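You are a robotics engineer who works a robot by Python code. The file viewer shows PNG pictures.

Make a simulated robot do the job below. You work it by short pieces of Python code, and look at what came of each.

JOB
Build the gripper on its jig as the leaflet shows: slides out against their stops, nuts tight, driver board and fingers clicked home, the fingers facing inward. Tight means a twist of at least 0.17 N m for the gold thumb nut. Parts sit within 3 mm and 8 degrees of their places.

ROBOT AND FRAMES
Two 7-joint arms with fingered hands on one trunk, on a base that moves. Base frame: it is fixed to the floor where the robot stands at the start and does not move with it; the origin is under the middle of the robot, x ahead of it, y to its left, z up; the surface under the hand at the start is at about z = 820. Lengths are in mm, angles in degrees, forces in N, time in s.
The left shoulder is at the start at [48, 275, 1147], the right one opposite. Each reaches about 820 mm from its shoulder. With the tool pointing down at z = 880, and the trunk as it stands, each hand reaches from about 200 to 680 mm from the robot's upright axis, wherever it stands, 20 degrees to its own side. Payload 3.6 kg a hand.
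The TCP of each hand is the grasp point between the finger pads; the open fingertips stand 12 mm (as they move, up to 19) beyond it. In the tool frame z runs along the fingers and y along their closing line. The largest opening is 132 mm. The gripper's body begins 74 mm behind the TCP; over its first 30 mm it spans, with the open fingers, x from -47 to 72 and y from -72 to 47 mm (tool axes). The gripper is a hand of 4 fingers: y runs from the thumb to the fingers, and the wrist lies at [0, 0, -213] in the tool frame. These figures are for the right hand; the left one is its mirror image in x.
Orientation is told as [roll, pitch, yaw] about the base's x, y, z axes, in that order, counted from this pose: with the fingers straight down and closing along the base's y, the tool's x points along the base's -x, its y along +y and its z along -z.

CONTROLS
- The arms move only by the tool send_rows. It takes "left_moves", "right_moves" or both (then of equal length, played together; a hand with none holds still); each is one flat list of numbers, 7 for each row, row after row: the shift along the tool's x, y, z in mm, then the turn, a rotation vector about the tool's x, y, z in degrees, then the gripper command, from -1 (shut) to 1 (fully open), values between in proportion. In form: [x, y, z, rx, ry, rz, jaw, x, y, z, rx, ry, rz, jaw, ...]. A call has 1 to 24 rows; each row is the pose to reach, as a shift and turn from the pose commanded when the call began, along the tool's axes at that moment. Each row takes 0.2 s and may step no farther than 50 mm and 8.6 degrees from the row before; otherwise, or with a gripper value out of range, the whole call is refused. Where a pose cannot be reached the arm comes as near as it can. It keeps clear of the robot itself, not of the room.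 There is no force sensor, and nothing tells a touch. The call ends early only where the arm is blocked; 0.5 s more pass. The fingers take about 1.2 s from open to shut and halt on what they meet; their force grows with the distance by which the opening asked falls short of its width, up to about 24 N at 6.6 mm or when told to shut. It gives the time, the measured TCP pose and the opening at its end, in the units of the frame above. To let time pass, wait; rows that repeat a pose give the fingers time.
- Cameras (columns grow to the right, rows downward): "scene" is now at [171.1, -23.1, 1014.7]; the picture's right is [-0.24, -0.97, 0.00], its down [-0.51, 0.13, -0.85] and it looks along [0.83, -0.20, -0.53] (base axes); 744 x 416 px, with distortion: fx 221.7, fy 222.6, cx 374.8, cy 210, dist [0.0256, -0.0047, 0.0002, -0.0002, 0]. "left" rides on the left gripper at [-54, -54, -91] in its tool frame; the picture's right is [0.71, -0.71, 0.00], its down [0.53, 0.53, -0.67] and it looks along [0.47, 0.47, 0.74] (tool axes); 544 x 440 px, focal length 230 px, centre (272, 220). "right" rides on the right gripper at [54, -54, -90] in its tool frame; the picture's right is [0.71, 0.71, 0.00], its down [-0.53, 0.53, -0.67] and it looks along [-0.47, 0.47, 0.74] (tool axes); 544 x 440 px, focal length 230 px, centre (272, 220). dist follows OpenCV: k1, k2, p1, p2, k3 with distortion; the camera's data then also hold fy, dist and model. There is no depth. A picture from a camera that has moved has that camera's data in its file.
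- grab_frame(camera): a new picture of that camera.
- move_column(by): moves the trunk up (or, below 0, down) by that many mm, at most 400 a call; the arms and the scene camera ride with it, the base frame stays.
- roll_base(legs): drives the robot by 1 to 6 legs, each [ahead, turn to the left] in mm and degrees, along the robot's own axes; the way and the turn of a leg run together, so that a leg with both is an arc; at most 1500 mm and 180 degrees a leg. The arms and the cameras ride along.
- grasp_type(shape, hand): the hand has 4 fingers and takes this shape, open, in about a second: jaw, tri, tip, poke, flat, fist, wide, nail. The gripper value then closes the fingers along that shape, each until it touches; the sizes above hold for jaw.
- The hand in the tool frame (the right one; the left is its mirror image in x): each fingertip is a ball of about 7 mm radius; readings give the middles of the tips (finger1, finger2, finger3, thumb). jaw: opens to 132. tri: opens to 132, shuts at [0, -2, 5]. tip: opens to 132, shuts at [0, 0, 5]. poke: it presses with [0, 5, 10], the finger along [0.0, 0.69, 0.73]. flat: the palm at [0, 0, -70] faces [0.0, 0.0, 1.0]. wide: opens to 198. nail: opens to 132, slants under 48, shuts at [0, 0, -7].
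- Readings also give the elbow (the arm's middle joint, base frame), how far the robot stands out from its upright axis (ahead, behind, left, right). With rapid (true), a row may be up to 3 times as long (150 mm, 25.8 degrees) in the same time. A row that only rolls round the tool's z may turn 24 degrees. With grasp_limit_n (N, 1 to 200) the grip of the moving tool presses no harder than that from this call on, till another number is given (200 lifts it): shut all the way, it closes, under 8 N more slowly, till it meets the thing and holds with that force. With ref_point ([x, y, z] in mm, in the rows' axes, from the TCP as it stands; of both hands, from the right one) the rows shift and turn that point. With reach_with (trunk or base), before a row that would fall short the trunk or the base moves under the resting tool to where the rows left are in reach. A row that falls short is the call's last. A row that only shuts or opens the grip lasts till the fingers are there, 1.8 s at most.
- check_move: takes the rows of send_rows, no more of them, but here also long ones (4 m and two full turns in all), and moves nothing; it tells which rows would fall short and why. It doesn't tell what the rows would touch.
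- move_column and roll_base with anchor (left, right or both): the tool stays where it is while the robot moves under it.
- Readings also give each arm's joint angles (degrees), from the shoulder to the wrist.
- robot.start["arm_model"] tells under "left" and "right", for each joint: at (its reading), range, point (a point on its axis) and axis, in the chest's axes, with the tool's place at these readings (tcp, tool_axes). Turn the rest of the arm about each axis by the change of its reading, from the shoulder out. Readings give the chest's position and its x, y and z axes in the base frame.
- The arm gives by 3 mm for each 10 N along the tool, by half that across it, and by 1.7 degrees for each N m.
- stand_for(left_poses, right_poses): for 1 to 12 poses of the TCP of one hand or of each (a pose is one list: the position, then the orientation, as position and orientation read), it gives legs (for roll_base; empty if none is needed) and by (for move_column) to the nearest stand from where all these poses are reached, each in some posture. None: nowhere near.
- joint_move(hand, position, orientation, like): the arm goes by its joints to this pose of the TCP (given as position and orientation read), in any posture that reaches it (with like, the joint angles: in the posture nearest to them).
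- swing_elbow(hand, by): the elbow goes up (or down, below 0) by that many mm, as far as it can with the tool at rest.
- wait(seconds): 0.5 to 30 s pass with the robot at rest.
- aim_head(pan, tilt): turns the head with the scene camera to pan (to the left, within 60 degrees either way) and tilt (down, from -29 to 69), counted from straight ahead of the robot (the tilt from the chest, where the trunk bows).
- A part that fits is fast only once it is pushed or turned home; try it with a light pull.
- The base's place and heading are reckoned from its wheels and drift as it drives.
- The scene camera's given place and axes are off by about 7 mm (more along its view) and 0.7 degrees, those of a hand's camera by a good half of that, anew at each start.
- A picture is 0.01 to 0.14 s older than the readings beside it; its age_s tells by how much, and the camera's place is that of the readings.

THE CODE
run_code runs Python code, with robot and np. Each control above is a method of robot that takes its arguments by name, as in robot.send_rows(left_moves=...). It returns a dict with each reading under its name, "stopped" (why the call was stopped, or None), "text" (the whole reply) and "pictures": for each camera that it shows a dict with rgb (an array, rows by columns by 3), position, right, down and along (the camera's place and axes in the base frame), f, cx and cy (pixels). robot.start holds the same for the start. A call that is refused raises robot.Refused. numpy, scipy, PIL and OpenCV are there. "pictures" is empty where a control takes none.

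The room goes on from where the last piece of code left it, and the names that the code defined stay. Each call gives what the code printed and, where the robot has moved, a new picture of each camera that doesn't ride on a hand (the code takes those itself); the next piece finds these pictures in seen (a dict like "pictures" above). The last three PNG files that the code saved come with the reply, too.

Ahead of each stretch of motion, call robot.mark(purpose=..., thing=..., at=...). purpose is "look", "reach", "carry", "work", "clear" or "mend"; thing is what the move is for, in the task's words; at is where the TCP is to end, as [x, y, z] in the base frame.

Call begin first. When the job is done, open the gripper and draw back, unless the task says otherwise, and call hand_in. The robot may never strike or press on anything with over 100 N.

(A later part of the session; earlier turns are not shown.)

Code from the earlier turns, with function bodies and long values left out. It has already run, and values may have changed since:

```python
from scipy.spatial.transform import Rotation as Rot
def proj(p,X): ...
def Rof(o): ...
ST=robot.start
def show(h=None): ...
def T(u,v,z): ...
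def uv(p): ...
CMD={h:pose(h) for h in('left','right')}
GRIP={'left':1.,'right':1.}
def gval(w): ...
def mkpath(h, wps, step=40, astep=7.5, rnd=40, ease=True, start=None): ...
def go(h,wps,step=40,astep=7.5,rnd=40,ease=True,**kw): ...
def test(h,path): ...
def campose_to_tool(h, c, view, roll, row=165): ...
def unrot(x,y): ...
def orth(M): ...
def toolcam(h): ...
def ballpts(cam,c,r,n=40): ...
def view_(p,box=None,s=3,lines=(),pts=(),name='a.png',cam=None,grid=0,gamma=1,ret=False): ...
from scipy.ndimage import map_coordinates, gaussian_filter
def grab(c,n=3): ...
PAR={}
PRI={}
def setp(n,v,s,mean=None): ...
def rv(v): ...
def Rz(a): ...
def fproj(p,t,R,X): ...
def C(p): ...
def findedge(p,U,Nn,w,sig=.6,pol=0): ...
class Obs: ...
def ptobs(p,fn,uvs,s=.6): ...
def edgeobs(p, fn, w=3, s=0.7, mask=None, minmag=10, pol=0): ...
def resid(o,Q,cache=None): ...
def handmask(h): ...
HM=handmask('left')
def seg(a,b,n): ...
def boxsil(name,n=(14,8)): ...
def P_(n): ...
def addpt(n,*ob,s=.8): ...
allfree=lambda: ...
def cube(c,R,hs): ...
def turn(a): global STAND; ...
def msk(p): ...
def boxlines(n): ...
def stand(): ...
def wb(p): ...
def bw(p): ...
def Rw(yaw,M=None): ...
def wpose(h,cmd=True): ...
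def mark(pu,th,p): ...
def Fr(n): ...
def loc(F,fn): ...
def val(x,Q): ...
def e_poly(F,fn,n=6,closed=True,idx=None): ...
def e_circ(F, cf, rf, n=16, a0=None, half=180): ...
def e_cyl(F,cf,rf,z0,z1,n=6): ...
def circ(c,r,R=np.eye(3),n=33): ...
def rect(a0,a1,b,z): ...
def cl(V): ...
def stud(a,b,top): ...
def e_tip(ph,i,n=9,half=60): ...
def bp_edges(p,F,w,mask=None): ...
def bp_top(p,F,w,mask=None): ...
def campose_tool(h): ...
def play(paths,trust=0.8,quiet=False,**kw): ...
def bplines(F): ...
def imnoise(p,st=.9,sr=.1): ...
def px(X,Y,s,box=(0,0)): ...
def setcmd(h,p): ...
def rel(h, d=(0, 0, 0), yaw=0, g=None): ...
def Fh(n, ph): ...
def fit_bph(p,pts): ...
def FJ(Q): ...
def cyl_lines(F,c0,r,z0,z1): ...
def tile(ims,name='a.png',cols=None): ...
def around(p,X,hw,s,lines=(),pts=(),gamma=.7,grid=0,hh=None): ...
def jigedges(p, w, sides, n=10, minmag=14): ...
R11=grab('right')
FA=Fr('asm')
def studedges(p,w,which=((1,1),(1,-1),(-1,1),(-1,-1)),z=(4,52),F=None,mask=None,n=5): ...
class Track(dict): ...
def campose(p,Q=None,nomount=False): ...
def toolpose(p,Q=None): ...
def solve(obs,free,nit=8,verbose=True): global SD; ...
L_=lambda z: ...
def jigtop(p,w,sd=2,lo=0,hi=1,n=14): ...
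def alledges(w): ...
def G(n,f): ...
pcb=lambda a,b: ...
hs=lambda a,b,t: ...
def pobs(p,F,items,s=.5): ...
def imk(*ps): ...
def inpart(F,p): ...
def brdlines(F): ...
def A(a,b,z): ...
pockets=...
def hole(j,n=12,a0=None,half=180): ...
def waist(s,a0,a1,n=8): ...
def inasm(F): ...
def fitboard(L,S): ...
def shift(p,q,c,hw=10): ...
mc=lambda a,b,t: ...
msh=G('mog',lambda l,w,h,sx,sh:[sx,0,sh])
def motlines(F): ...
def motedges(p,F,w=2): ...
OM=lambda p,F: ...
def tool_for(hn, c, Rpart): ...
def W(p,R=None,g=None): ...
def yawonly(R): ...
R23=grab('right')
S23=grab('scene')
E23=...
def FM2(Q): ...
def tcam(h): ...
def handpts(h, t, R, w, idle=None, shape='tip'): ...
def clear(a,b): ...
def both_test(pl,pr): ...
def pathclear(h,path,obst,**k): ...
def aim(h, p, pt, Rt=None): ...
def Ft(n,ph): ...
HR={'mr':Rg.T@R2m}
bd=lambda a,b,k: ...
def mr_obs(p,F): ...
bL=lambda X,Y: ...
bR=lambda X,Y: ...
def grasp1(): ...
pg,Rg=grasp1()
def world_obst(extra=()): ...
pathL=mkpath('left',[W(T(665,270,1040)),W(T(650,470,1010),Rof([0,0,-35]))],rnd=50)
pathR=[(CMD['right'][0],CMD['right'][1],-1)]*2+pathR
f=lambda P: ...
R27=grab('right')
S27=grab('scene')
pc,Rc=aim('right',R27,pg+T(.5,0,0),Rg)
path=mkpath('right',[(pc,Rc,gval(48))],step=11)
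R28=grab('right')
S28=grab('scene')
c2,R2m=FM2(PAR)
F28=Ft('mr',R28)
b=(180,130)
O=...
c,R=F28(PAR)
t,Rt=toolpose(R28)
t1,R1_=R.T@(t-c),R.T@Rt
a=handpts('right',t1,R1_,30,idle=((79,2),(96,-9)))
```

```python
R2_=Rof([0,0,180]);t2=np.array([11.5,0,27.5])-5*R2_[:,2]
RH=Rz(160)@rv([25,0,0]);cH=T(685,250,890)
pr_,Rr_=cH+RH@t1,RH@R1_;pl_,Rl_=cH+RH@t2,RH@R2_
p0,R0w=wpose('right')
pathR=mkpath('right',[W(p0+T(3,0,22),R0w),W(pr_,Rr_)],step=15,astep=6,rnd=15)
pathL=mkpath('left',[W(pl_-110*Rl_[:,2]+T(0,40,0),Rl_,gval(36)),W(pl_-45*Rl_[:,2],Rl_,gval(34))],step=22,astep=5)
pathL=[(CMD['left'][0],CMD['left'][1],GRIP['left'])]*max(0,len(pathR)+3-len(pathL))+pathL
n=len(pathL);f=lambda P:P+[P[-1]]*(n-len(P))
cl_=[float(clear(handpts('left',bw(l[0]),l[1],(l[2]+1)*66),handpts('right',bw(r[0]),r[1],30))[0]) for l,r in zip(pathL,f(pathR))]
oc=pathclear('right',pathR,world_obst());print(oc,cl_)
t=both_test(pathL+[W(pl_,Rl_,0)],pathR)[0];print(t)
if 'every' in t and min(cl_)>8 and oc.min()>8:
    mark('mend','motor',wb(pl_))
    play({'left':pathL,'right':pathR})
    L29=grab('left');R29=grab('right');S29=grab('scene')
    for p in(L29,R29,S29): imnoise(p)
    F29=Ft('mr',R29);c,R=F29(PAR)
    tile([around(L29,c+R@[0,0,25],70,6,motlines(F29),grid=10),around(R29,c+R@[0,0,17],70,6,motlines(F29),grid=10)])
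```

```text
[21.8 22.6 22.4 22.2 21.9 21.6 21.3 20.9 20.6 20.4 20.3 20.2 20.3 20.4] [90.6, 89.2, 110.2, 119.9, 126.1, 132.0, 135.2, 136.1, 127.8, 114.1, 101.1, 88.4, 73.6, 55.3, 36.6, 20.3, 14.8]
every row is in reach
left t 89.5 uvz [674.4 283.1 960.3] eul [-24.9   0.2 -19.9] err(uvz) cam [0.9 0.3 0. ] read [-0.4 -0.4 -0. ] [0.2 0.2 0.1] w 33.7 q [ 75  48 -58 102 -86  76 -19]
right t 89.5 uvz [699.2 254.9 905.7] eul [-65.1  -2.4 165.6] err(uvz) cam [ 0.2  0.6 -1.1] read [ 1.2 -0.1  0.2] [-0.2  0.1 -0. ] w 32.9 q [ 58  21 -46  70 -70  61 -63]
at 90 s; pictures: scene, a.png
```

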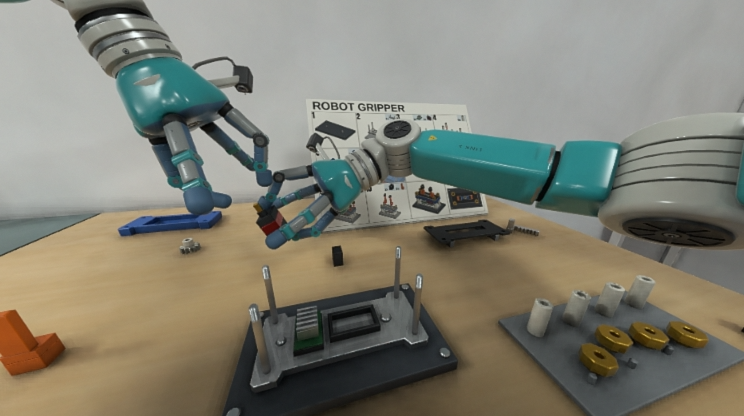

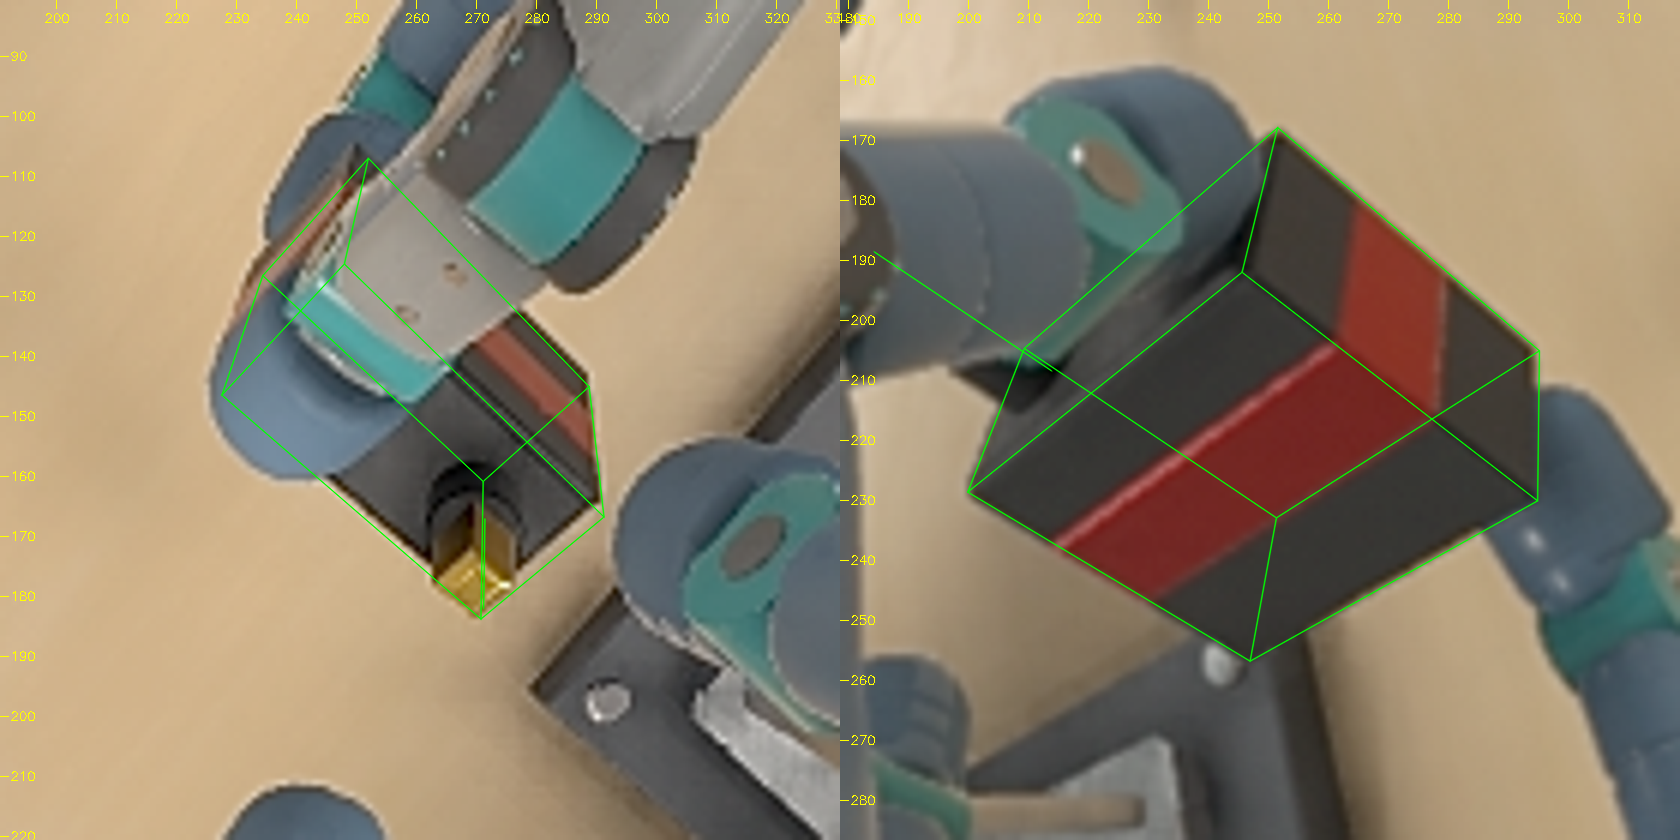

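```python
bL=lambda X,Y:(190.5+X/6,80.5+Y/6)
O=pobs(L29,F29,[(mc(-1,1,0),bL(356,145)),(mc(1,1,0),bL(589,377)),(mc(1,1,1),bL(602,503)),(msh,bL(472,583))],.6)
solve(O,imk(L29,R29));print(PAR[imk(L29)[0]],PAR[imk(R29)[0]],[resid(o,PAR).round(1) for o in O])
c,R=F29(PAR);pc,Rc=aim('left',L29,c+R@t2,R@R2_)
path=mkpath('left',[(pc-25*Rc[:,2],Rc),(pc,)],step=11,rnd=5)
play({'left':path+[(pc,Rc,-1)]},grasp_limit_n=14,trust=0)
print(ST['left_fingertips'])
if 13<ST['left_grip_width']<20:
    play({'right':[rel('right',g=gval(48))]},trust=0)
    L30=grab('left');imnoise(L30)
    setp('moh',[-11.5,0,32.5,180,0,0],[3,3,3,5,5,5])
    view_(L30,(180,110,360,280),5,motlines(Fh('moh',L30)),cam=C(L30),grid=10,gamma=.7)
```

```text
[-0.56  0.52  0.12  0.01  0.01 -0.01] [ 0.56 -0.52 -0.12 -0.    0.   -0.  ] [array([ 1. , -0.1]), array([-0.8, -0.3]), array([-0.6,  0.2]), array([0.8, 2. ])]
left t 92.6 uvz [674.6 262.  916.4] eul [-25.4  -0.  -20. ] err(uvz) cam [ 0.2 -1.5 -1.6] read [-0.8 -0.4 -0.7] [-0.1  0.2  0.1] w 15.2 q [ 72  44 -61 100 -91  72 -18]
[[-88.9, 0.5, -2.9], [0.0, 15.0, 5.7], [84.1, 0.5, -0.2], [0.3, -13.3, 5.1]]
right t 94.6 uvz [698.7 253.8 905.6] eul [-65.   -2.4 165.6] err(uvz) cam [-0.4 -0.7 -0.9] read [0.2 0.1 1. ] [-0.3  0.1 -0. ] w 48.6 q [ 58  21 -46  71 -70  61 -63]
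at 95 s; pictures: scene, a.png
```

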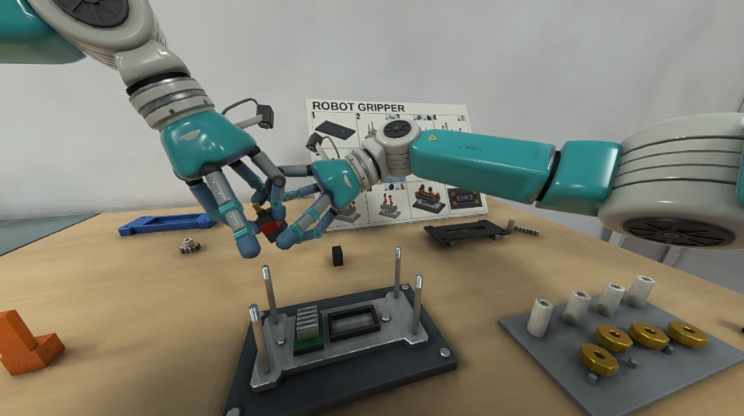

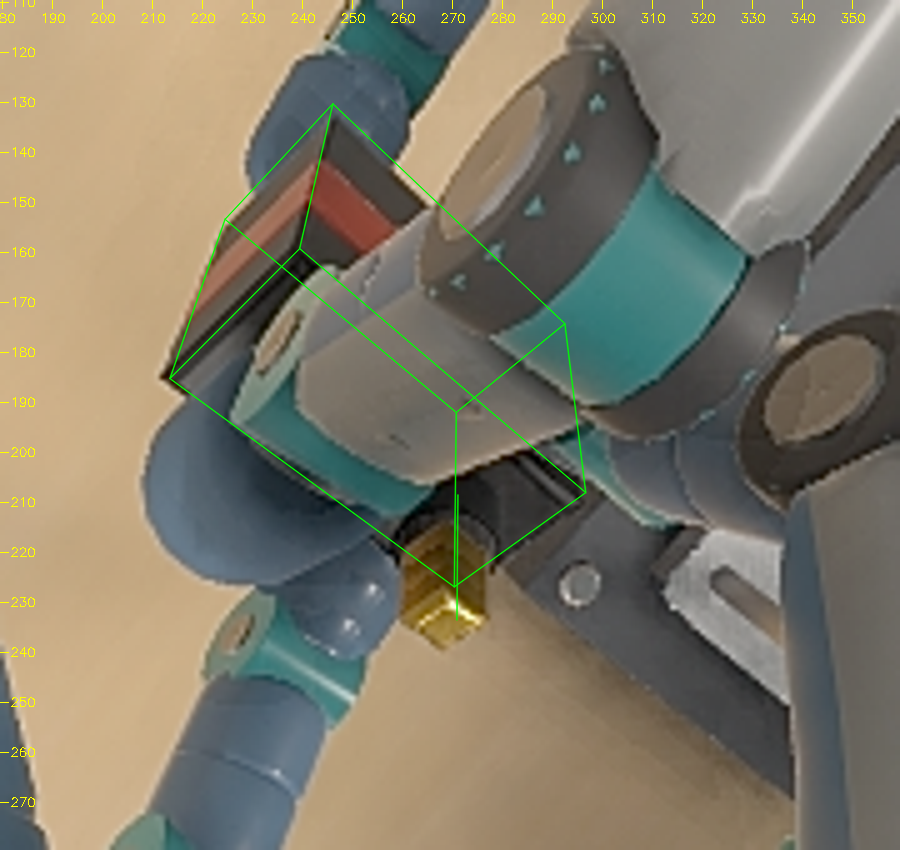

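```python
PAR['moh'][:4]=[-12,.7,32.5,180.]
pt,Rt=tool_for('moh',A(-10.1,0,14),FA(PAR)[1]);Rt=yawonly(Rt)
p0,R0w=wpose('right');pl0,Rl0=wpose('left')
SP=[T(505.8,-10.6,862.5),T(505.6,-60.8,862.5),T(505.6,-111.3,862.5),T(505.3,-161.6,862.5)]
pathR1=mkpath('right',[W(p0-60*R0w[:,2],R0w)],step=20)
pathR=pathR1[:-1]+mkpath('right',[W(p0-100*R0w[:,2]+[0,0,10],None),W(T(600,20,975),Rof([-15,0,95]),gval(40)),W(SP[0]+[0,0,45],Rof([0,0,25]),gval(32))],astep=8.3,start=pathR1[-2][:2])
pathL=[(CMD['left'][0],CMD['left'][1],-1)]*6+mkpath('left',[W(T(640,250,955),Rof([0,0,-62])),W(pt+[0,0,72],Rt),W(pt)],step=28,astep=6,rnd=25)
n=max(len(pathL),len(pathR));f=lambda P:P+[P[-1]]*(n-len(P))
cl_=[float(clear(handpts('left',bw(l[0]),l[1],16,idle=((76,4),)),handpts('right',bw(r[0]),r[1],48,idle=((96,-9),)))[0]) for l,r in zip(f(pathL),f(pathR))]
print(len(pathL),len(pathR),cl_,pathclear('right',pathR,world_obst()),pathclear('left',pathL,world_obst()))
t=both_test(pathL,pathR)[0];print(t)
```

```text
26 25 [9.3, 9.4, 11.4, 17.4, 28.5, 51.6, 60.4, 68.2, 74.6, 75.7, 76.4, 77.4, 79.5, 82.8, 84.6, 76.9, 65.8, 59.7, 57.1, 36.7, 21.9, 19.9, 28.7, 35.4, 44.7, 49.8] [21.9 27.  33.3 40.9 53.9 63.6 66.9 68.2 65.8 64.2 63.  61.9 61.2 60.6 58.3 54.7 53.  50.  46.1 43.4 39.4 37.4 39.7 46.7 51.2] [14.3 14.3 14.3 14.3 14.3 14.3 14.8 17.4 21.9 27.3 33.4 39.3 44.9 50.  54.1 53.8 50.  48.5 49.9 48.7 40.2 37.6 37.3 19.8 12.6 12. ]
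every row is in reach
at 95 s; pictures: scene
```

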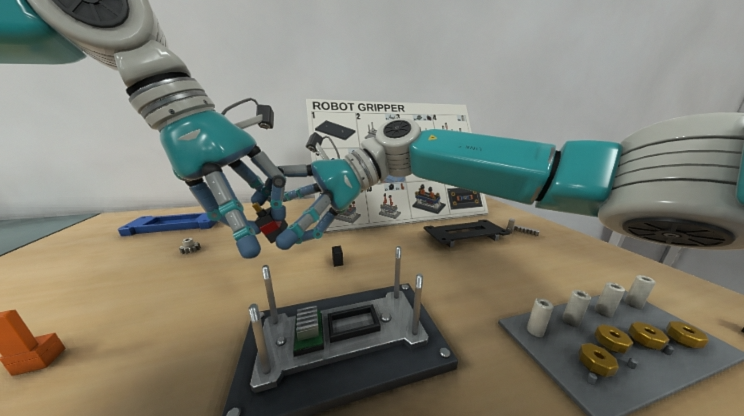

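```python
pathR=pathR1[:-1]+mkpath('right',[W(p0-100*R0w[:,2]+[0,0,10],None),W(T(590,-5,975),Rof([-15,0,95]),gval(40)),W(SP[0]+[0,0,45],Rof([0,0,30]),gval(32))],astep=8.45,step=45,start=pathR1[-2][:2])
pathL=[(CMD['left'][0],CMD['left'][1],-1)]*6+mkpath('left',[W(T(640,250,955),Rof([0,0,-62])),W(pt+[0,0,72],Rt),W(pt)],step=30,astep=7,rnd=25)
n=max(len(pathL),len(pathR));print(len(pathL),len(pathR),min(clear(handpts('left',bw(l[0]),l[1],16,idle=((76,4),)),handpts('right',bw(r[0]),r[1],48,idle=((96,-9),)))[0] for l,r in list(zip(f(pathL),f(pathR)))[4:]))
mark('mend','motor',wb(pt-[0,0,14]))
play({'left':pathL,'right':pathR})
L31=grab('left');S31=grab('scene');imnoise(L31);imnoise(S31);F31=Fh('moh',L31)
def locL(L,S,fr=()):
    for w in(5,3,2):
        E=studedges(L,w,((-1,1),),z=(3,40))+studedges(L,w,((-1,-1),),z=(3,15))+studedges(L,w,((1,-1),),z=(3,35))+[edgeobs(L,hole(1),min(w,3),minmag=20),edgeobs(L,waist(-1,-50,-35),w)]+jigedges(L,w,[(2,.35,.6),(3,.2,.45)])
        E+=studedges(S,min(w,3),((1,1),(-1,1),(-1,-1)))+jigedges(S,min(w,3),[(1,0,.9),(2,.5,1),(3,0,1)])
        solve(E,imk(L,S)+list(fr),verbose=w==2)
    print(PAR[imk(L)[0]],PAR[imk(S)[0]]);return E
E31=locL(L31,S31)
view_(L31,(150,20,380,270),5,motlines(F31)+pockets()+bplines(FA),cam=C(L31),grid=10,gamma=.7)
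```

```text
24 24 17.5
left t 99.9 uvz [553.3 186.  884.3] eul [  -0.     0.2 -110. ] err(uvz) cam [ 1.2 -0.4 -1.8] read [ 0.  -0.5 -1.2] [ 0.2 -0.   0.1] w 15.2 q [ 86  20 -76 102 -96  88 -78]
right t 99.9 uvz [504.7  -9.3 907.2] eul [ 0.1  0.3 29.5] err(uvz) cam [-1.1  1.3 -0.3] read [-0.1  0.8  0.1] [-0.   0.3 -0.5] w 31.4 q [ 64  62 -58 136 -94  95 122]
[-1.09  0.74  0.39  0.01  0.03  0.02] [-0.13  0.42  0.34  0.02 -0.   -0.  ]
at 100 s; pictures: scene, a.png
```

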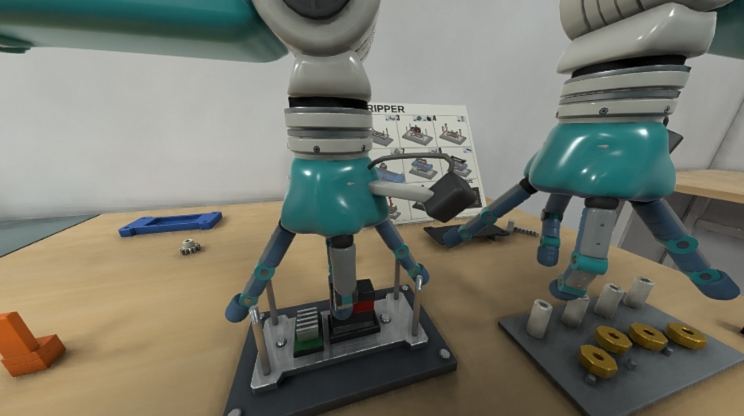

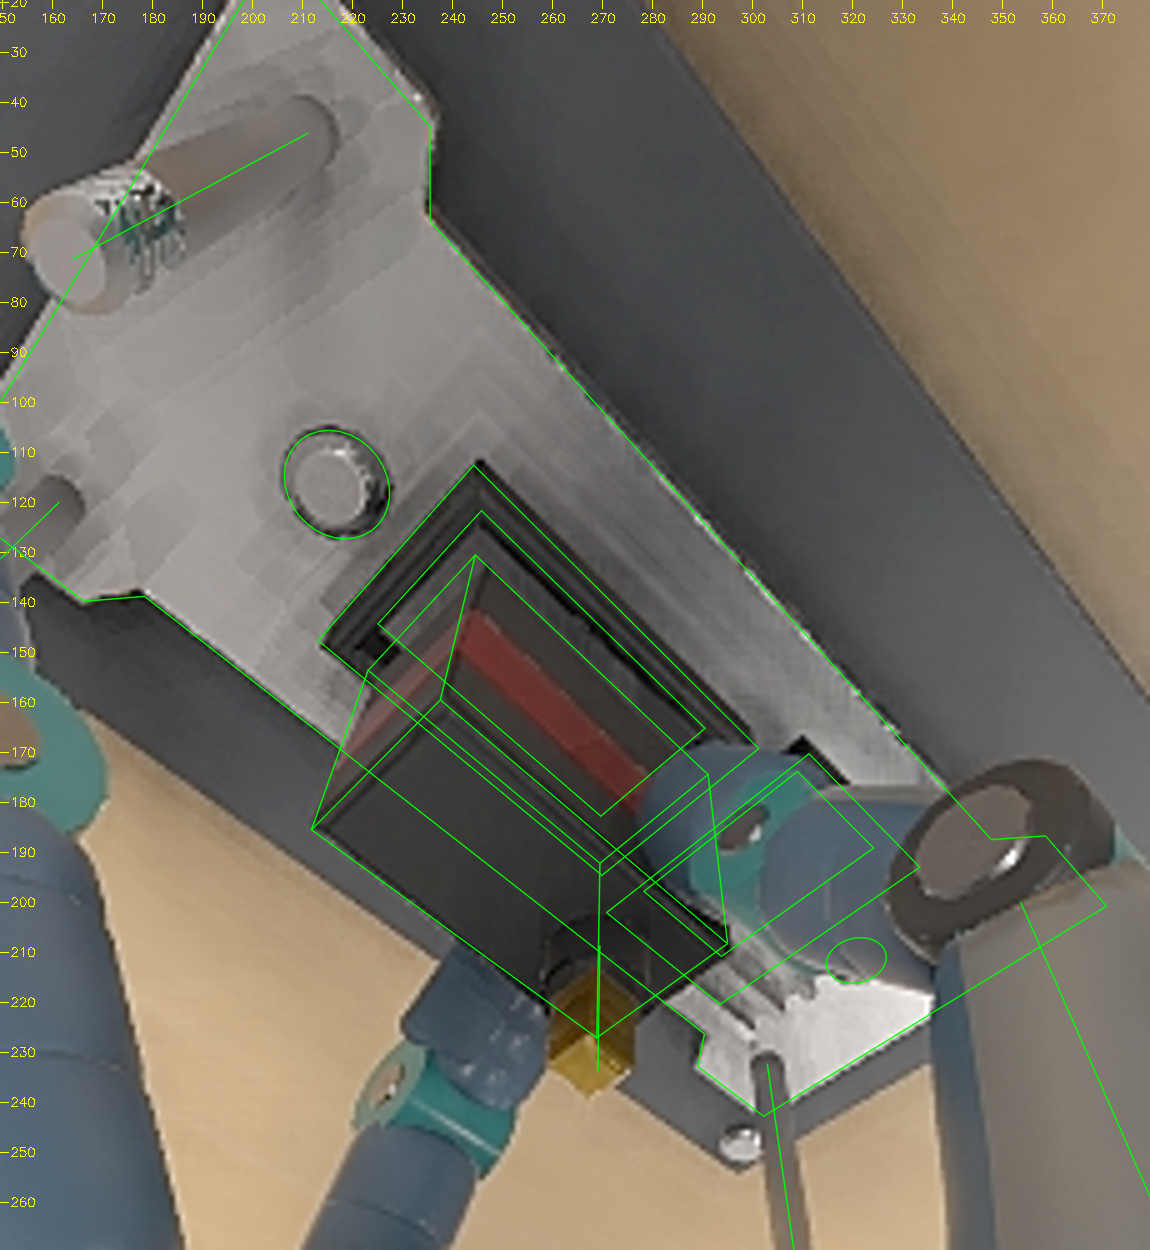

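```python
b=(150,20)
O=pobs(L31,F31,[(k,px(*q,5,b)) for k,q in[(mc(-1,1,0),(487,565)),(mc(-1,-1,0),(377,673)),(mc(-1,-1,1),(311,830)),(mc(1,1,1),(727,950)),(msh,(590,1062)),(bd(-1,1,0),(476,608)),(bd(-1,1,1),(458,651))]],.6)
solve(O,['moh']);print([resid(o,PAR).round(1) for o in O],inasm(F31))
tile([around(S31,A(-10,0,25),45,9,motlines(F31)+pockets(),gamma=.55),around(L31,A(-15,0,30),67,6,motlines(F31),gamma=.55)])
```

```text
moh [-10.38   1.1   32.69 179.3    0.33   2.46] +- [0.28 0.45 0.75 0.65 0.69 0.6 ]
[array([-0.1, -0.4]), array([0.2, 0.5]), array([ 0.5, -1.3]), array([-0.2,  0. ]), array([0.1, 1.6]), array([-0.8, -0.1]), array([0., 0.])] (array([-8.44, -0.28, 12.37]), array([-0.23, -2.64, -0.54]))
at 100 s; pictures: a.png
```

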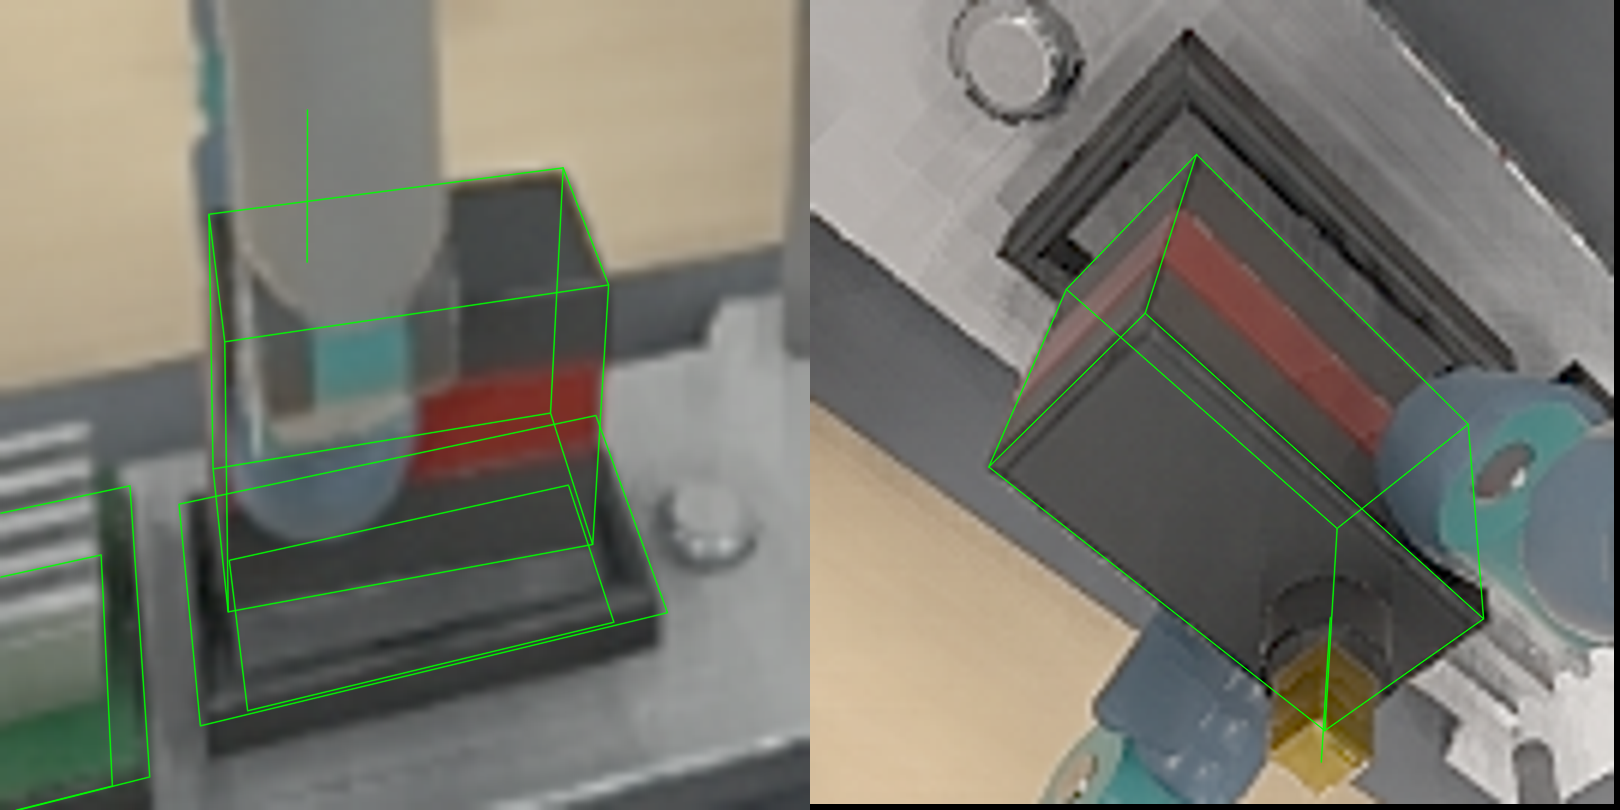

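```python
def lerp_pose(a,b,f): return a[0]+(b[0]-a[0])*f,Rot.from_rotvec(Rot.from_matrix(b[1]@a[1].T).as_rotvec()*f).as_matrix()@a[1]
def lower_rows(h,goal,prof):
    # prof: (fraction of the sideways correction, height above goal)
    rows=[]
    for f_,dz in prof:
        p,R=lerp_pose(CMD[h],goal,f_);p=p.copy();p[2]=goal[0][2]+dz;rows.append((p,R,GRIP[h]))
    return rows
goal=aim('left',L31,*tool_for('moh',A(-10.15,0,0),FA(PAR)[1]))
play({'left':lower_rows('left',goal,((.6,11),(1,8.5),(1,6),(1,3),(1,.5),(1,-1)))},trust=0)
L32=grab('left');S32=grab('scene');imnoise(L32);imnoise(S32);F32=Fh('moh',L32);locL(L32,S32);print(inasm(F32))
tile([around(S32,A(-10,0,18),40,8,motlines(F32)+pockets(),gamma=.55),around(L32,A(-15,0,18),64,5,motlines(F32)+pockets(),gamma=.55)])
```

```text
left t 101.4 uvz [552.4 185.9 871.9] eul [  -0.4   -2.6 -109.6] err(uvz) cam [ 0.3 -0.2  0.2] read [-0.2 -0.4 -0.4] [ 0.   0.1 -0.1] w 15.3 q [ 84  21 -76 103 -98  85 -78]
[-0.12  0.18  0.17 -0.    0.02 -0.02] [-0.07  0.4   0.38  0.03 -0.01  0.  ]
(array([-10.37,  -0.48,   0.28]), array([ 0.04,  0.14, -0.26]))
at 101 s; pictures: scene, a.png
```

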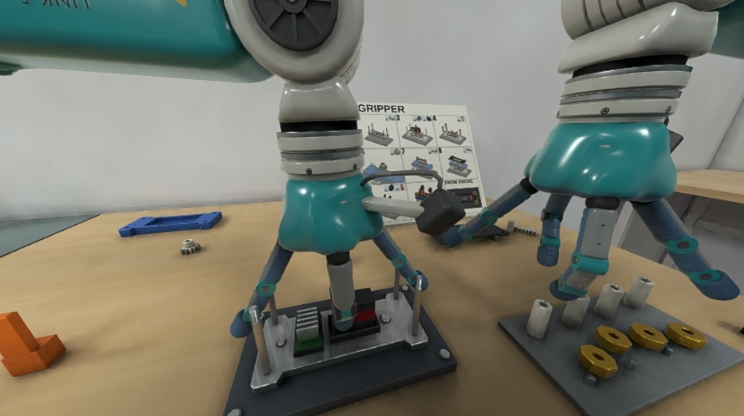

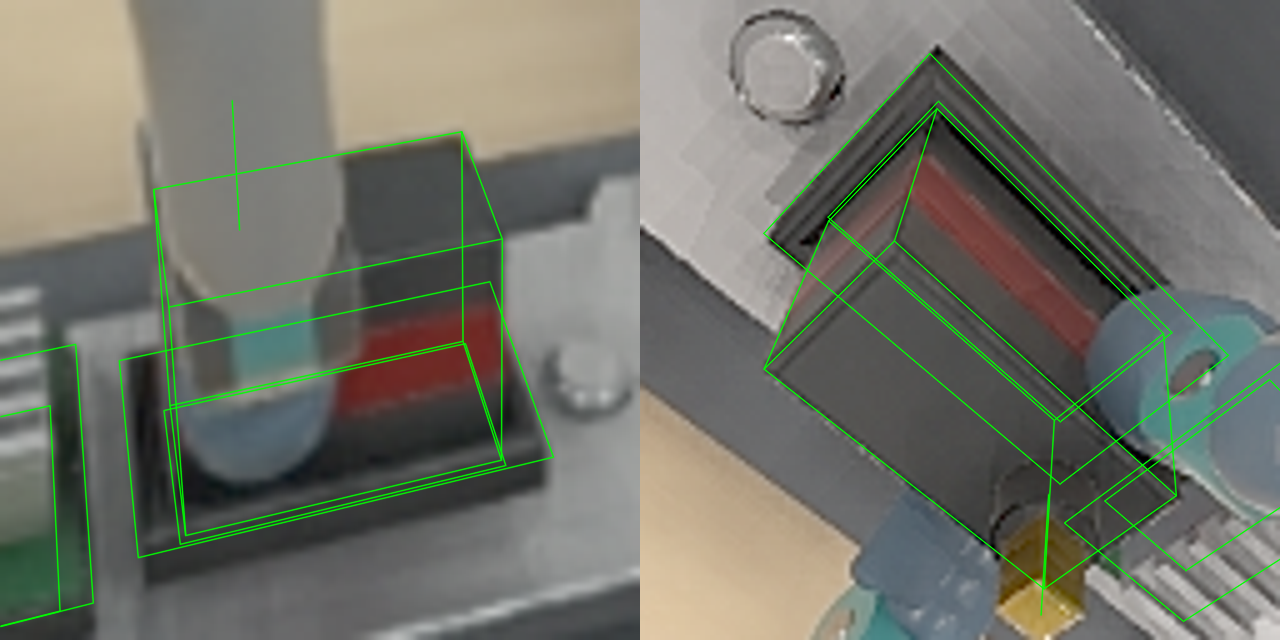

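```python
def release(h,w):
    play({h:[rel(h,g=gval(w))]},trust=0,quiet=True);ww=ST[h+'_grip_width'];print('opened to',ww,'t',ST['t']);assert ww>w-5
p0,_=wpose('left');pw=T(650,440,960)
mark('clear','motor',wb(pw))
release('left',36)
go('left',[W(p0+[0,0,92],None,gval(40)),W(pw,Rof([0,0,-105]),gval(70))],rnd=25)
R33=grab('right');S33=grab('scene');imnoise(R33);imnoise(S33)
def locS(S,w=3,which=((1,1),(-1,1),(-1,-1),(1,-1)),z=(4,52)): return studedges(S,w,which,z)+jigedges(S,w,[(1,0,.9),(2,.5,1),(3,0,1)])
E33=locS(S33);solve(E33,imk(S33));print([resid(o,PAR).mean().round(1) for o in E33 if len(o.U)])
for i,x in enumerate(SP): setp('sp%d'%i,np.r_[x[:2],824,0],[1.5,1.5,.5,.01])
def splines(F): return cyl_lines(F,(0,0),PAR['spg'][0],0,PAR['spg'][1])+cyl_lines(F,(0,0),PAR['spg'][2],PAR['spg'][1],PAR['spg'][1])
view_(R33,(160,10,440,290),4,splines(Fr('sp0'))+splines(Fr('sp1'))+boxlines('tray'),cam=C(R33),grid=10)
```

```text
opened to 35.5 t 102.9
left t 105.3 uvz [651.1 439.5 959.2] eul [   0.1   -0.1 -105.1] err(uvz) cam [ 1.1 -0.5 -0.8] read [ 0.1 -0.4 -0.6] [-0.2 -0.  -0.1] w 68.7 q [  77   64  -63  112  -86   93 -107]
[np.float64(0.5), np.float64(0.2), np.float64(-0.0), np.float64(-0.1), np.float64(0.1), np.float64(0.1), np.float64(0.6)]
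at 105 s; pictures: scene, a.png
```

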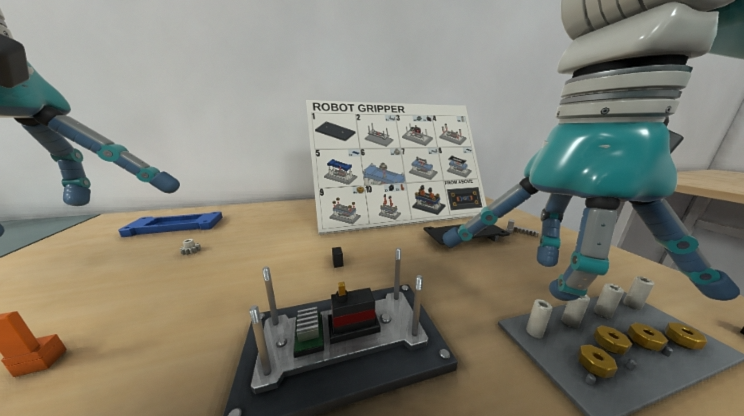

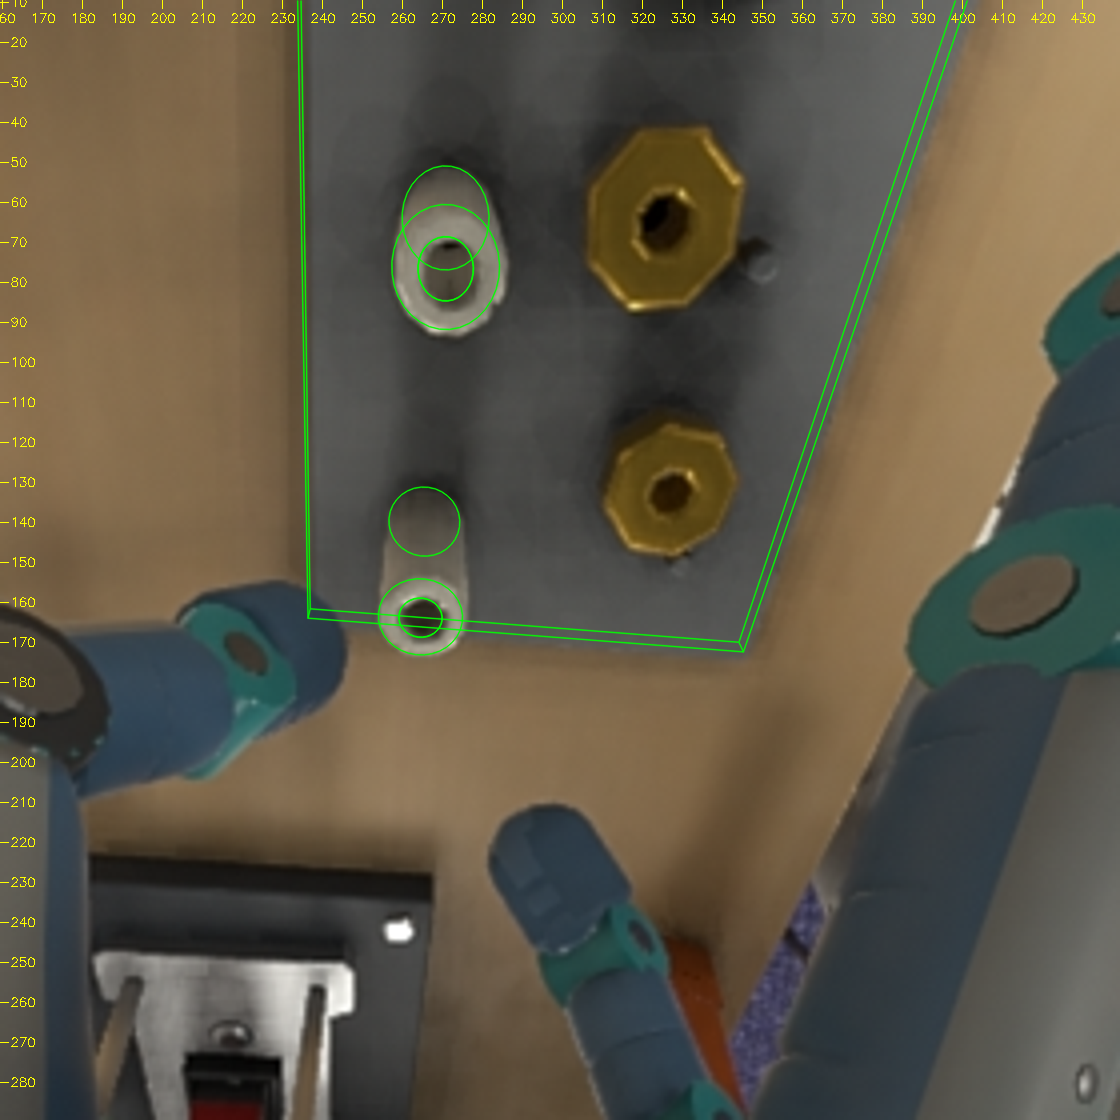

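```python
spr=lambda Q:Q['spg'][0];sph=lambda Q:Q['spg'][1]
def spedges(p,F,w=2.5,z=(3,30),bore=True,top=True):
    E=[edgeobs(p,e_cyl(F,(0,0),spr,z[0],z[1],5),w,minmag=10,s=.6)]
    if top: E+=[edgeobs(p,e_circ(F,lambda Q:[0,0,sph(Q)],lambda Q:spr(Q)-.3,8,180,75),w,minmag=12,s=.6)]
    if bore: E+=[edgeobs(p,e_circ(F,lambda Q:[0,0,sph(Q)],lambda Q:Q['spg'][2],10),min(w,1.75),minmag=15,s=.7)]
    return E
for w in(3,2):
    E=[edgeobs(R33,boxsil('tray'),w,mask=HM,minmag=14)]+jigedges(R33,w,[(3,0,.6),(2,.8,1)])
    for i in range(4):
        F=Fr('sp%d'%i);E+=spedges(S23,F,w,bore=False,top=False)
        if i<3: E+=spedges(R23,F,w)
        if i<2: E+=spedges(R33,F,w)
        if i>1: E+=spedges(R11,F,w)
    solve(E+E23,['sp%d'%i for i in range(4)]+['spg']+imk(R33,R23,S23),verbose=w==2)
print([uv(PAR['sp%d'%i][:3]) for i in range(4)],PAR[imk(R33)[0]])
def pick_spacer(i,Rimg):
    c=PAR['sp%d'%i][:3]+[0,0,PAR['spg'][1]-3.5]
    mark('reach','spacer',wb(c));pc,Rc=aim('right',Rimg,c,Rof([0,0,28]))
    path=mkpath('right',[(pc+[0,0,18],Rc,gval(29)),(pc,None,gval(27))],step=16,rnd=8)
    play({'right':path+[(pc,Rc,-1)]},grasp_limit_n=10,trust=0)
pick_spacer(0,R33)
R34=grab('right');imnoise(R34);print(ST['right_fingertips'])
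setp('sph',[0,0,PAR['spg'][1]-3.5,0,0,0],[2,2,1,.01,3,3])
tile([around(R34,PAR['sp0'][:3]+[0,0,25],55,8,splines(Fh('sph',R34)),grid=10)])
```

```text
sp0 [ 472.1  -182.87  824.14    0.  ] +- [0.13 0.34 0.43 0.01]
sp1 [ 454.71 -229.8   824.19    0.  ] +- [0.13 0.28 0.47 0.01]
sp2 [ 437.24 -276.55  823.95    0.  ] +- [0.16 0.16 0.4  0.01]
sp3 [ 419.94 -323.62  823.69    0.  ] +- [0.21 0.14 0.41 0.01]
spg [ 7.48 38.09  3.69] +- [0.04 0.43 0.07]
[array([506.17, -10.38, 824.14]), array([505.89, -60.42, 824.19]), array([ 505.46, -110.32,  823.95]), array([ 505.3 , -160.48,  823.69])] [ 0.72 -0.49 -0.03  0.03 -0.04  0.08]
right t 108.2 uvz [506.7 -10.8 857.6] eul [-0.   0.1 28.2] err(uvz) cam [ 0.1  0.6 -1.3] read [ 0.6  1.4 -0.8] [-0.   0.1  0.1] w 11.5 q [  59   60  -63  134 -104   91  121]
[[88.3, 0.4, -2.9], [-0.6, 12.5, 4.2], [-87.6, 0.4, -1.8], [0.1, -10.2, 5.1]]
at 108 s; pictures: scene, a.png
```

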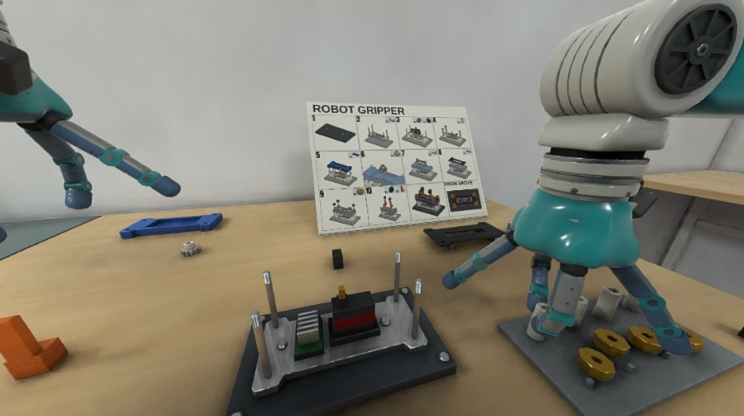

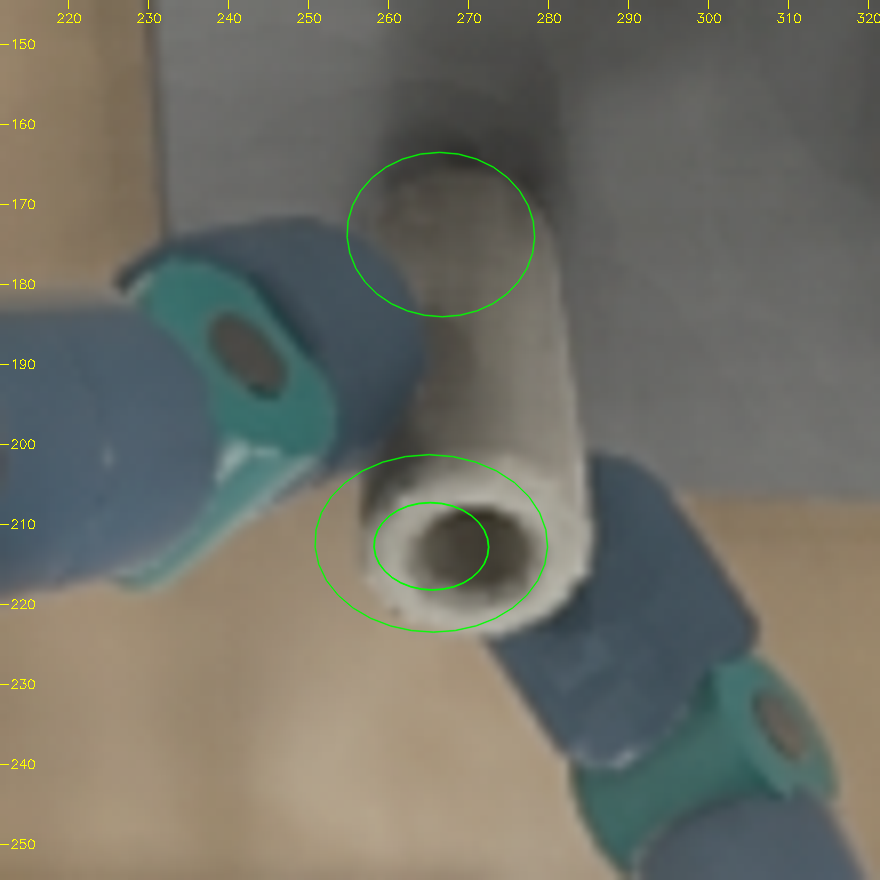

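```python
def carry_spacer(a,b,yaw=28):
    p0,_=wpose('right');tg=A(66*a,25*b,66.2+34.6+8)
    via=tg+[0,0,12]+.35*np.r_[(p0-tg)[:2],0]
    path=mkpath('right',[W(p0+[0,0,45]),W(p0*.7+tg*.3+[0,0,(tg[2]-p0[2])*.7+10]),W(via,Rof([0,0,yaw])),W(tg)],step=38,rnd=30)
    t=test('right',path);assert 'every' in t,t
    mark('carry','spacer',wb(A(66*a,25*b,36)));play({'right':path})
    R=grab('right');S=grab('scene');imnoise(R);imnoise(S);return R,S
R35,S35=carry_spacer(1,-1);F35=Fh('sph',R35)
view_(R35,(120,0,480,290),3.5,splines(F35)+bplines(FA)+boxlines('jig'),cam=C(R35),grid=20,gamma=.8)
tile([around(S35,A(66,-25,85),45,9,splines(F35)+bplines(FA),grid=10)],name='b.png')
```

```text
right t 110.7 uvz [575.9 251.5 947.9] eul [ 0.   0.3 28.2] err(uvz) cam [-1.9  1.  -0.5] read [ 0.  -0.3  0.4] [-0.1  0.2  0.2] w 12.1 q [ 90  16 -68  92 -92  95 131]
at 111 s; pictures: scene, a.png, b.png
```

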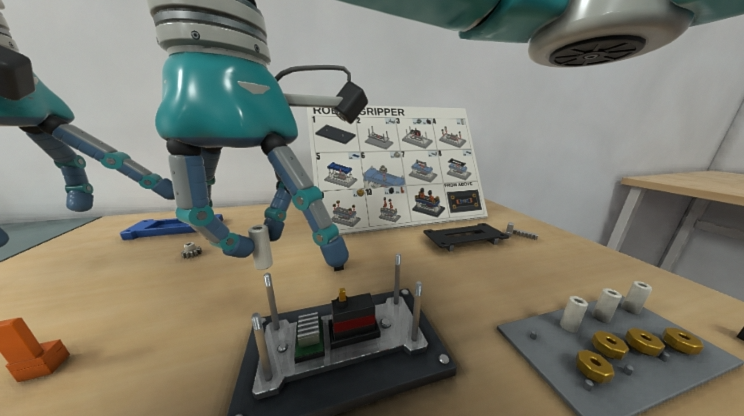

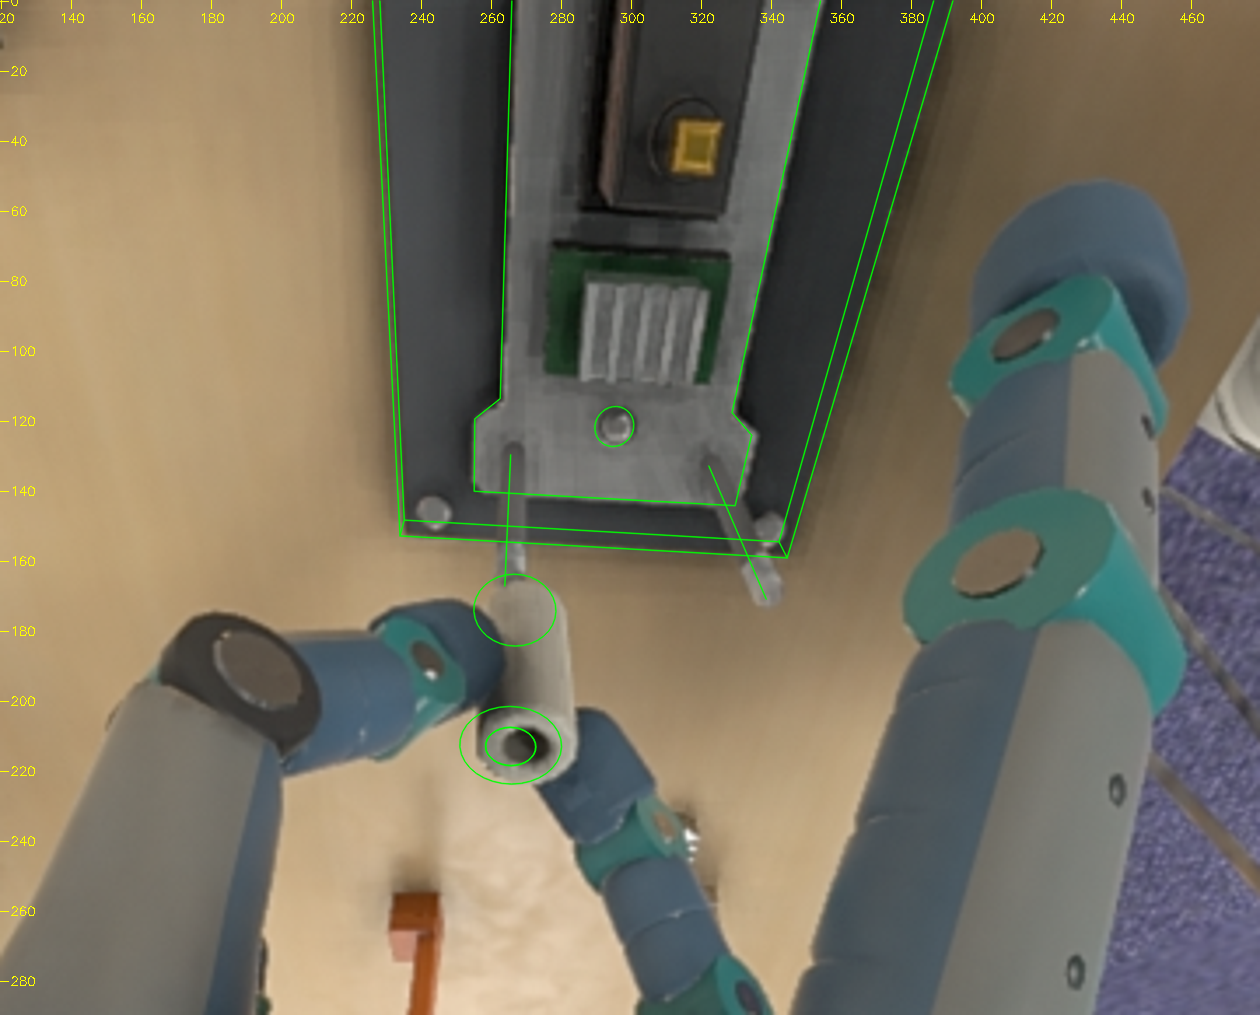

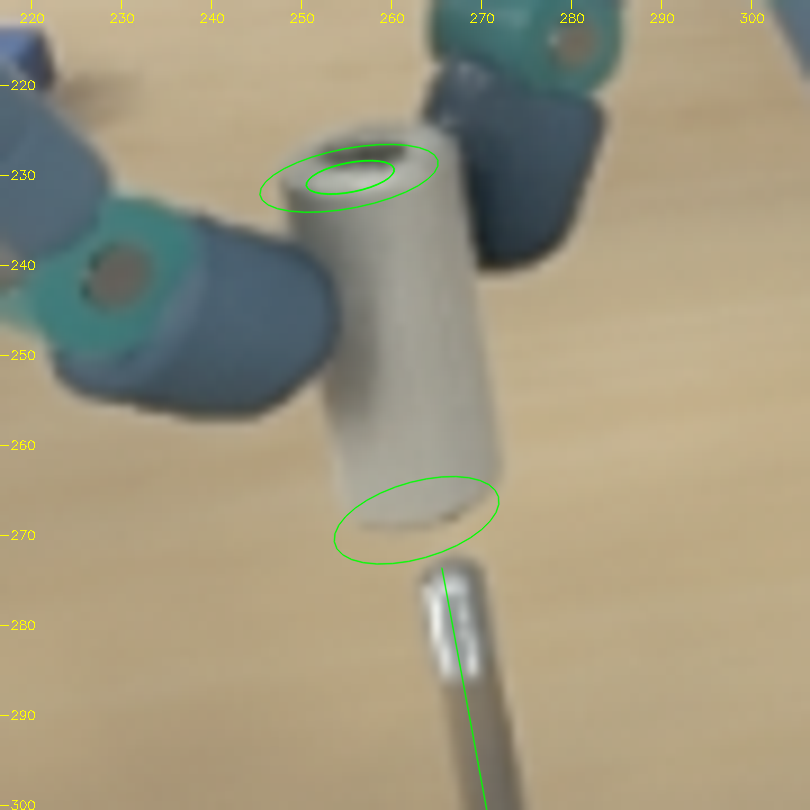

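```python
def e_side(F,s,rf,z0,z1,n=6):
    f=e_cyl(F,(0,0),rf,z0,z1,n)
    return lambda Q,t:tuple(x[:n] if s>0 else x[n:] for x in f(Q,t))
def borecentre(p,q,r=6):
    g=p['rgb'].astype(float).sum(2);x,y=int(round(q[0])),int(round(q[1]));P=gaussian_filter(g,2.)[y-r:y+r+1,x-r:x+r+1];j,i=np.unravel_index(P.argmin(),P.shape);x,y=x-r+i,y-r+j
    P=g[y-10:y+11,x-10:x+11];th=(P[8:13,8:13].mean()+np.percentile(P,75))/2
    from scipy.ndimage import label
    lab,_=label(P<th);m=lab==lab[10,10];yy,xx=np.nonzero(m);return np.array([x-10+xx.mean(),y-10+yy.mean()])
def locR(R,w,a):
    if a>0: return jigedges(R,w,[(0,.5,.95),(2,.05,.45),(1,.02,.2),(1,.4,.65)])+[edgeobs(R,hole(0),min(w,2),minmag=12),edgeobs(R,waist(1,0,48),w),edgeobs(R,waist(-1,0,48),w)]
    return jigedges(R,w,[(0,.03,.3),(2,.7,.97),(3,.05,.95)])+[edgeobs(R,hole(1),min(w,2),minmag=12)]
def fit_spacer(R,S,a,b,freeg=False):
    F=Fh('sph',R);bc=borecentre(R,proj(C(R),loc(F,[0,0,PAR['spg'][1]])(PAR))[0],8);O=[ptobs(R,loc(F,lambda Q:[0,0,sph(Q)]),[bc],.6)]
    solve(O,['sph'],verbose=False)
    for w in(4,3,2):
        E=locR(R,w,a)+locS(S,min(w,3),z=(40,64))
        E+=[edgeobs(R,e_side(F,1,spr,3,33),w,s=.6),edgeobs(R,e_circ(F,lambda Q:[0,0,sph(Q)],lambda Q:Q['spg'][2],12),2,minmag=15,s=.6),edgeobs(R,e_circ(F,lambda Q:[0,0,.4],spr,6,35,45),w,minmag=8)]
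        E+=[edgeobs(S,e_cyl(F,(0,0),spr,2,16,4),w,minmag=6),edgeobs(S,e_circ(F,lambda Q:[0,0,.4],spr,7,0,60),w,minmag=5),edgeobs(S,e_circ(F,lambda Q:[0,0,sph(Q)-.3],spr,5,200,35),w,minmag=6)]
        solve(O+E,['sph']+imk(R,S)+(['spg'] if freeg else []),verbose=w==2)
    c,Rr=inasm(F);print('bottom vs stud tip',c-[66*a,25*b,66.2],'tilt',(FA(PAR)[1].T@F(PAR)[1][:,2])[:2]*57.3,PAR[imk(R)[0]][:3],PAR[imk(S)[0]][:3])
    tile([around(S,A(66*a,25*b,85),36,8,splines(F)+bplines(FA)),around(R,F(PAR)[0]+[0,0,10],48,6,splines(F)+bplines(FA))]);return F
PRI['spg']=(PAR['spg'].copy(),np.array([.05,1.5,.2]));PRI['sph']=(PAR['sph'].copy(),np.array([2,2,2,.01,4,4]))
F35=fit_spacer(R35,S35,1,-1,True)
```

```text
sph [ 1.97  0.59 30.89  0.   -2.24  0.81] +- [0.43 0.3  0.61 0.01 0.78 0.91]
spg [ 7.45 34.    3.62] +- [0.05 0.51 0.1 ]
bottom vs stud tip [-0.11  3.08 11.36] tilt [2.22 0.98] [ 0.59 -0.24  0.09] [-0.7   0.88  0.82]
at 111 s; pictures: a.png
```

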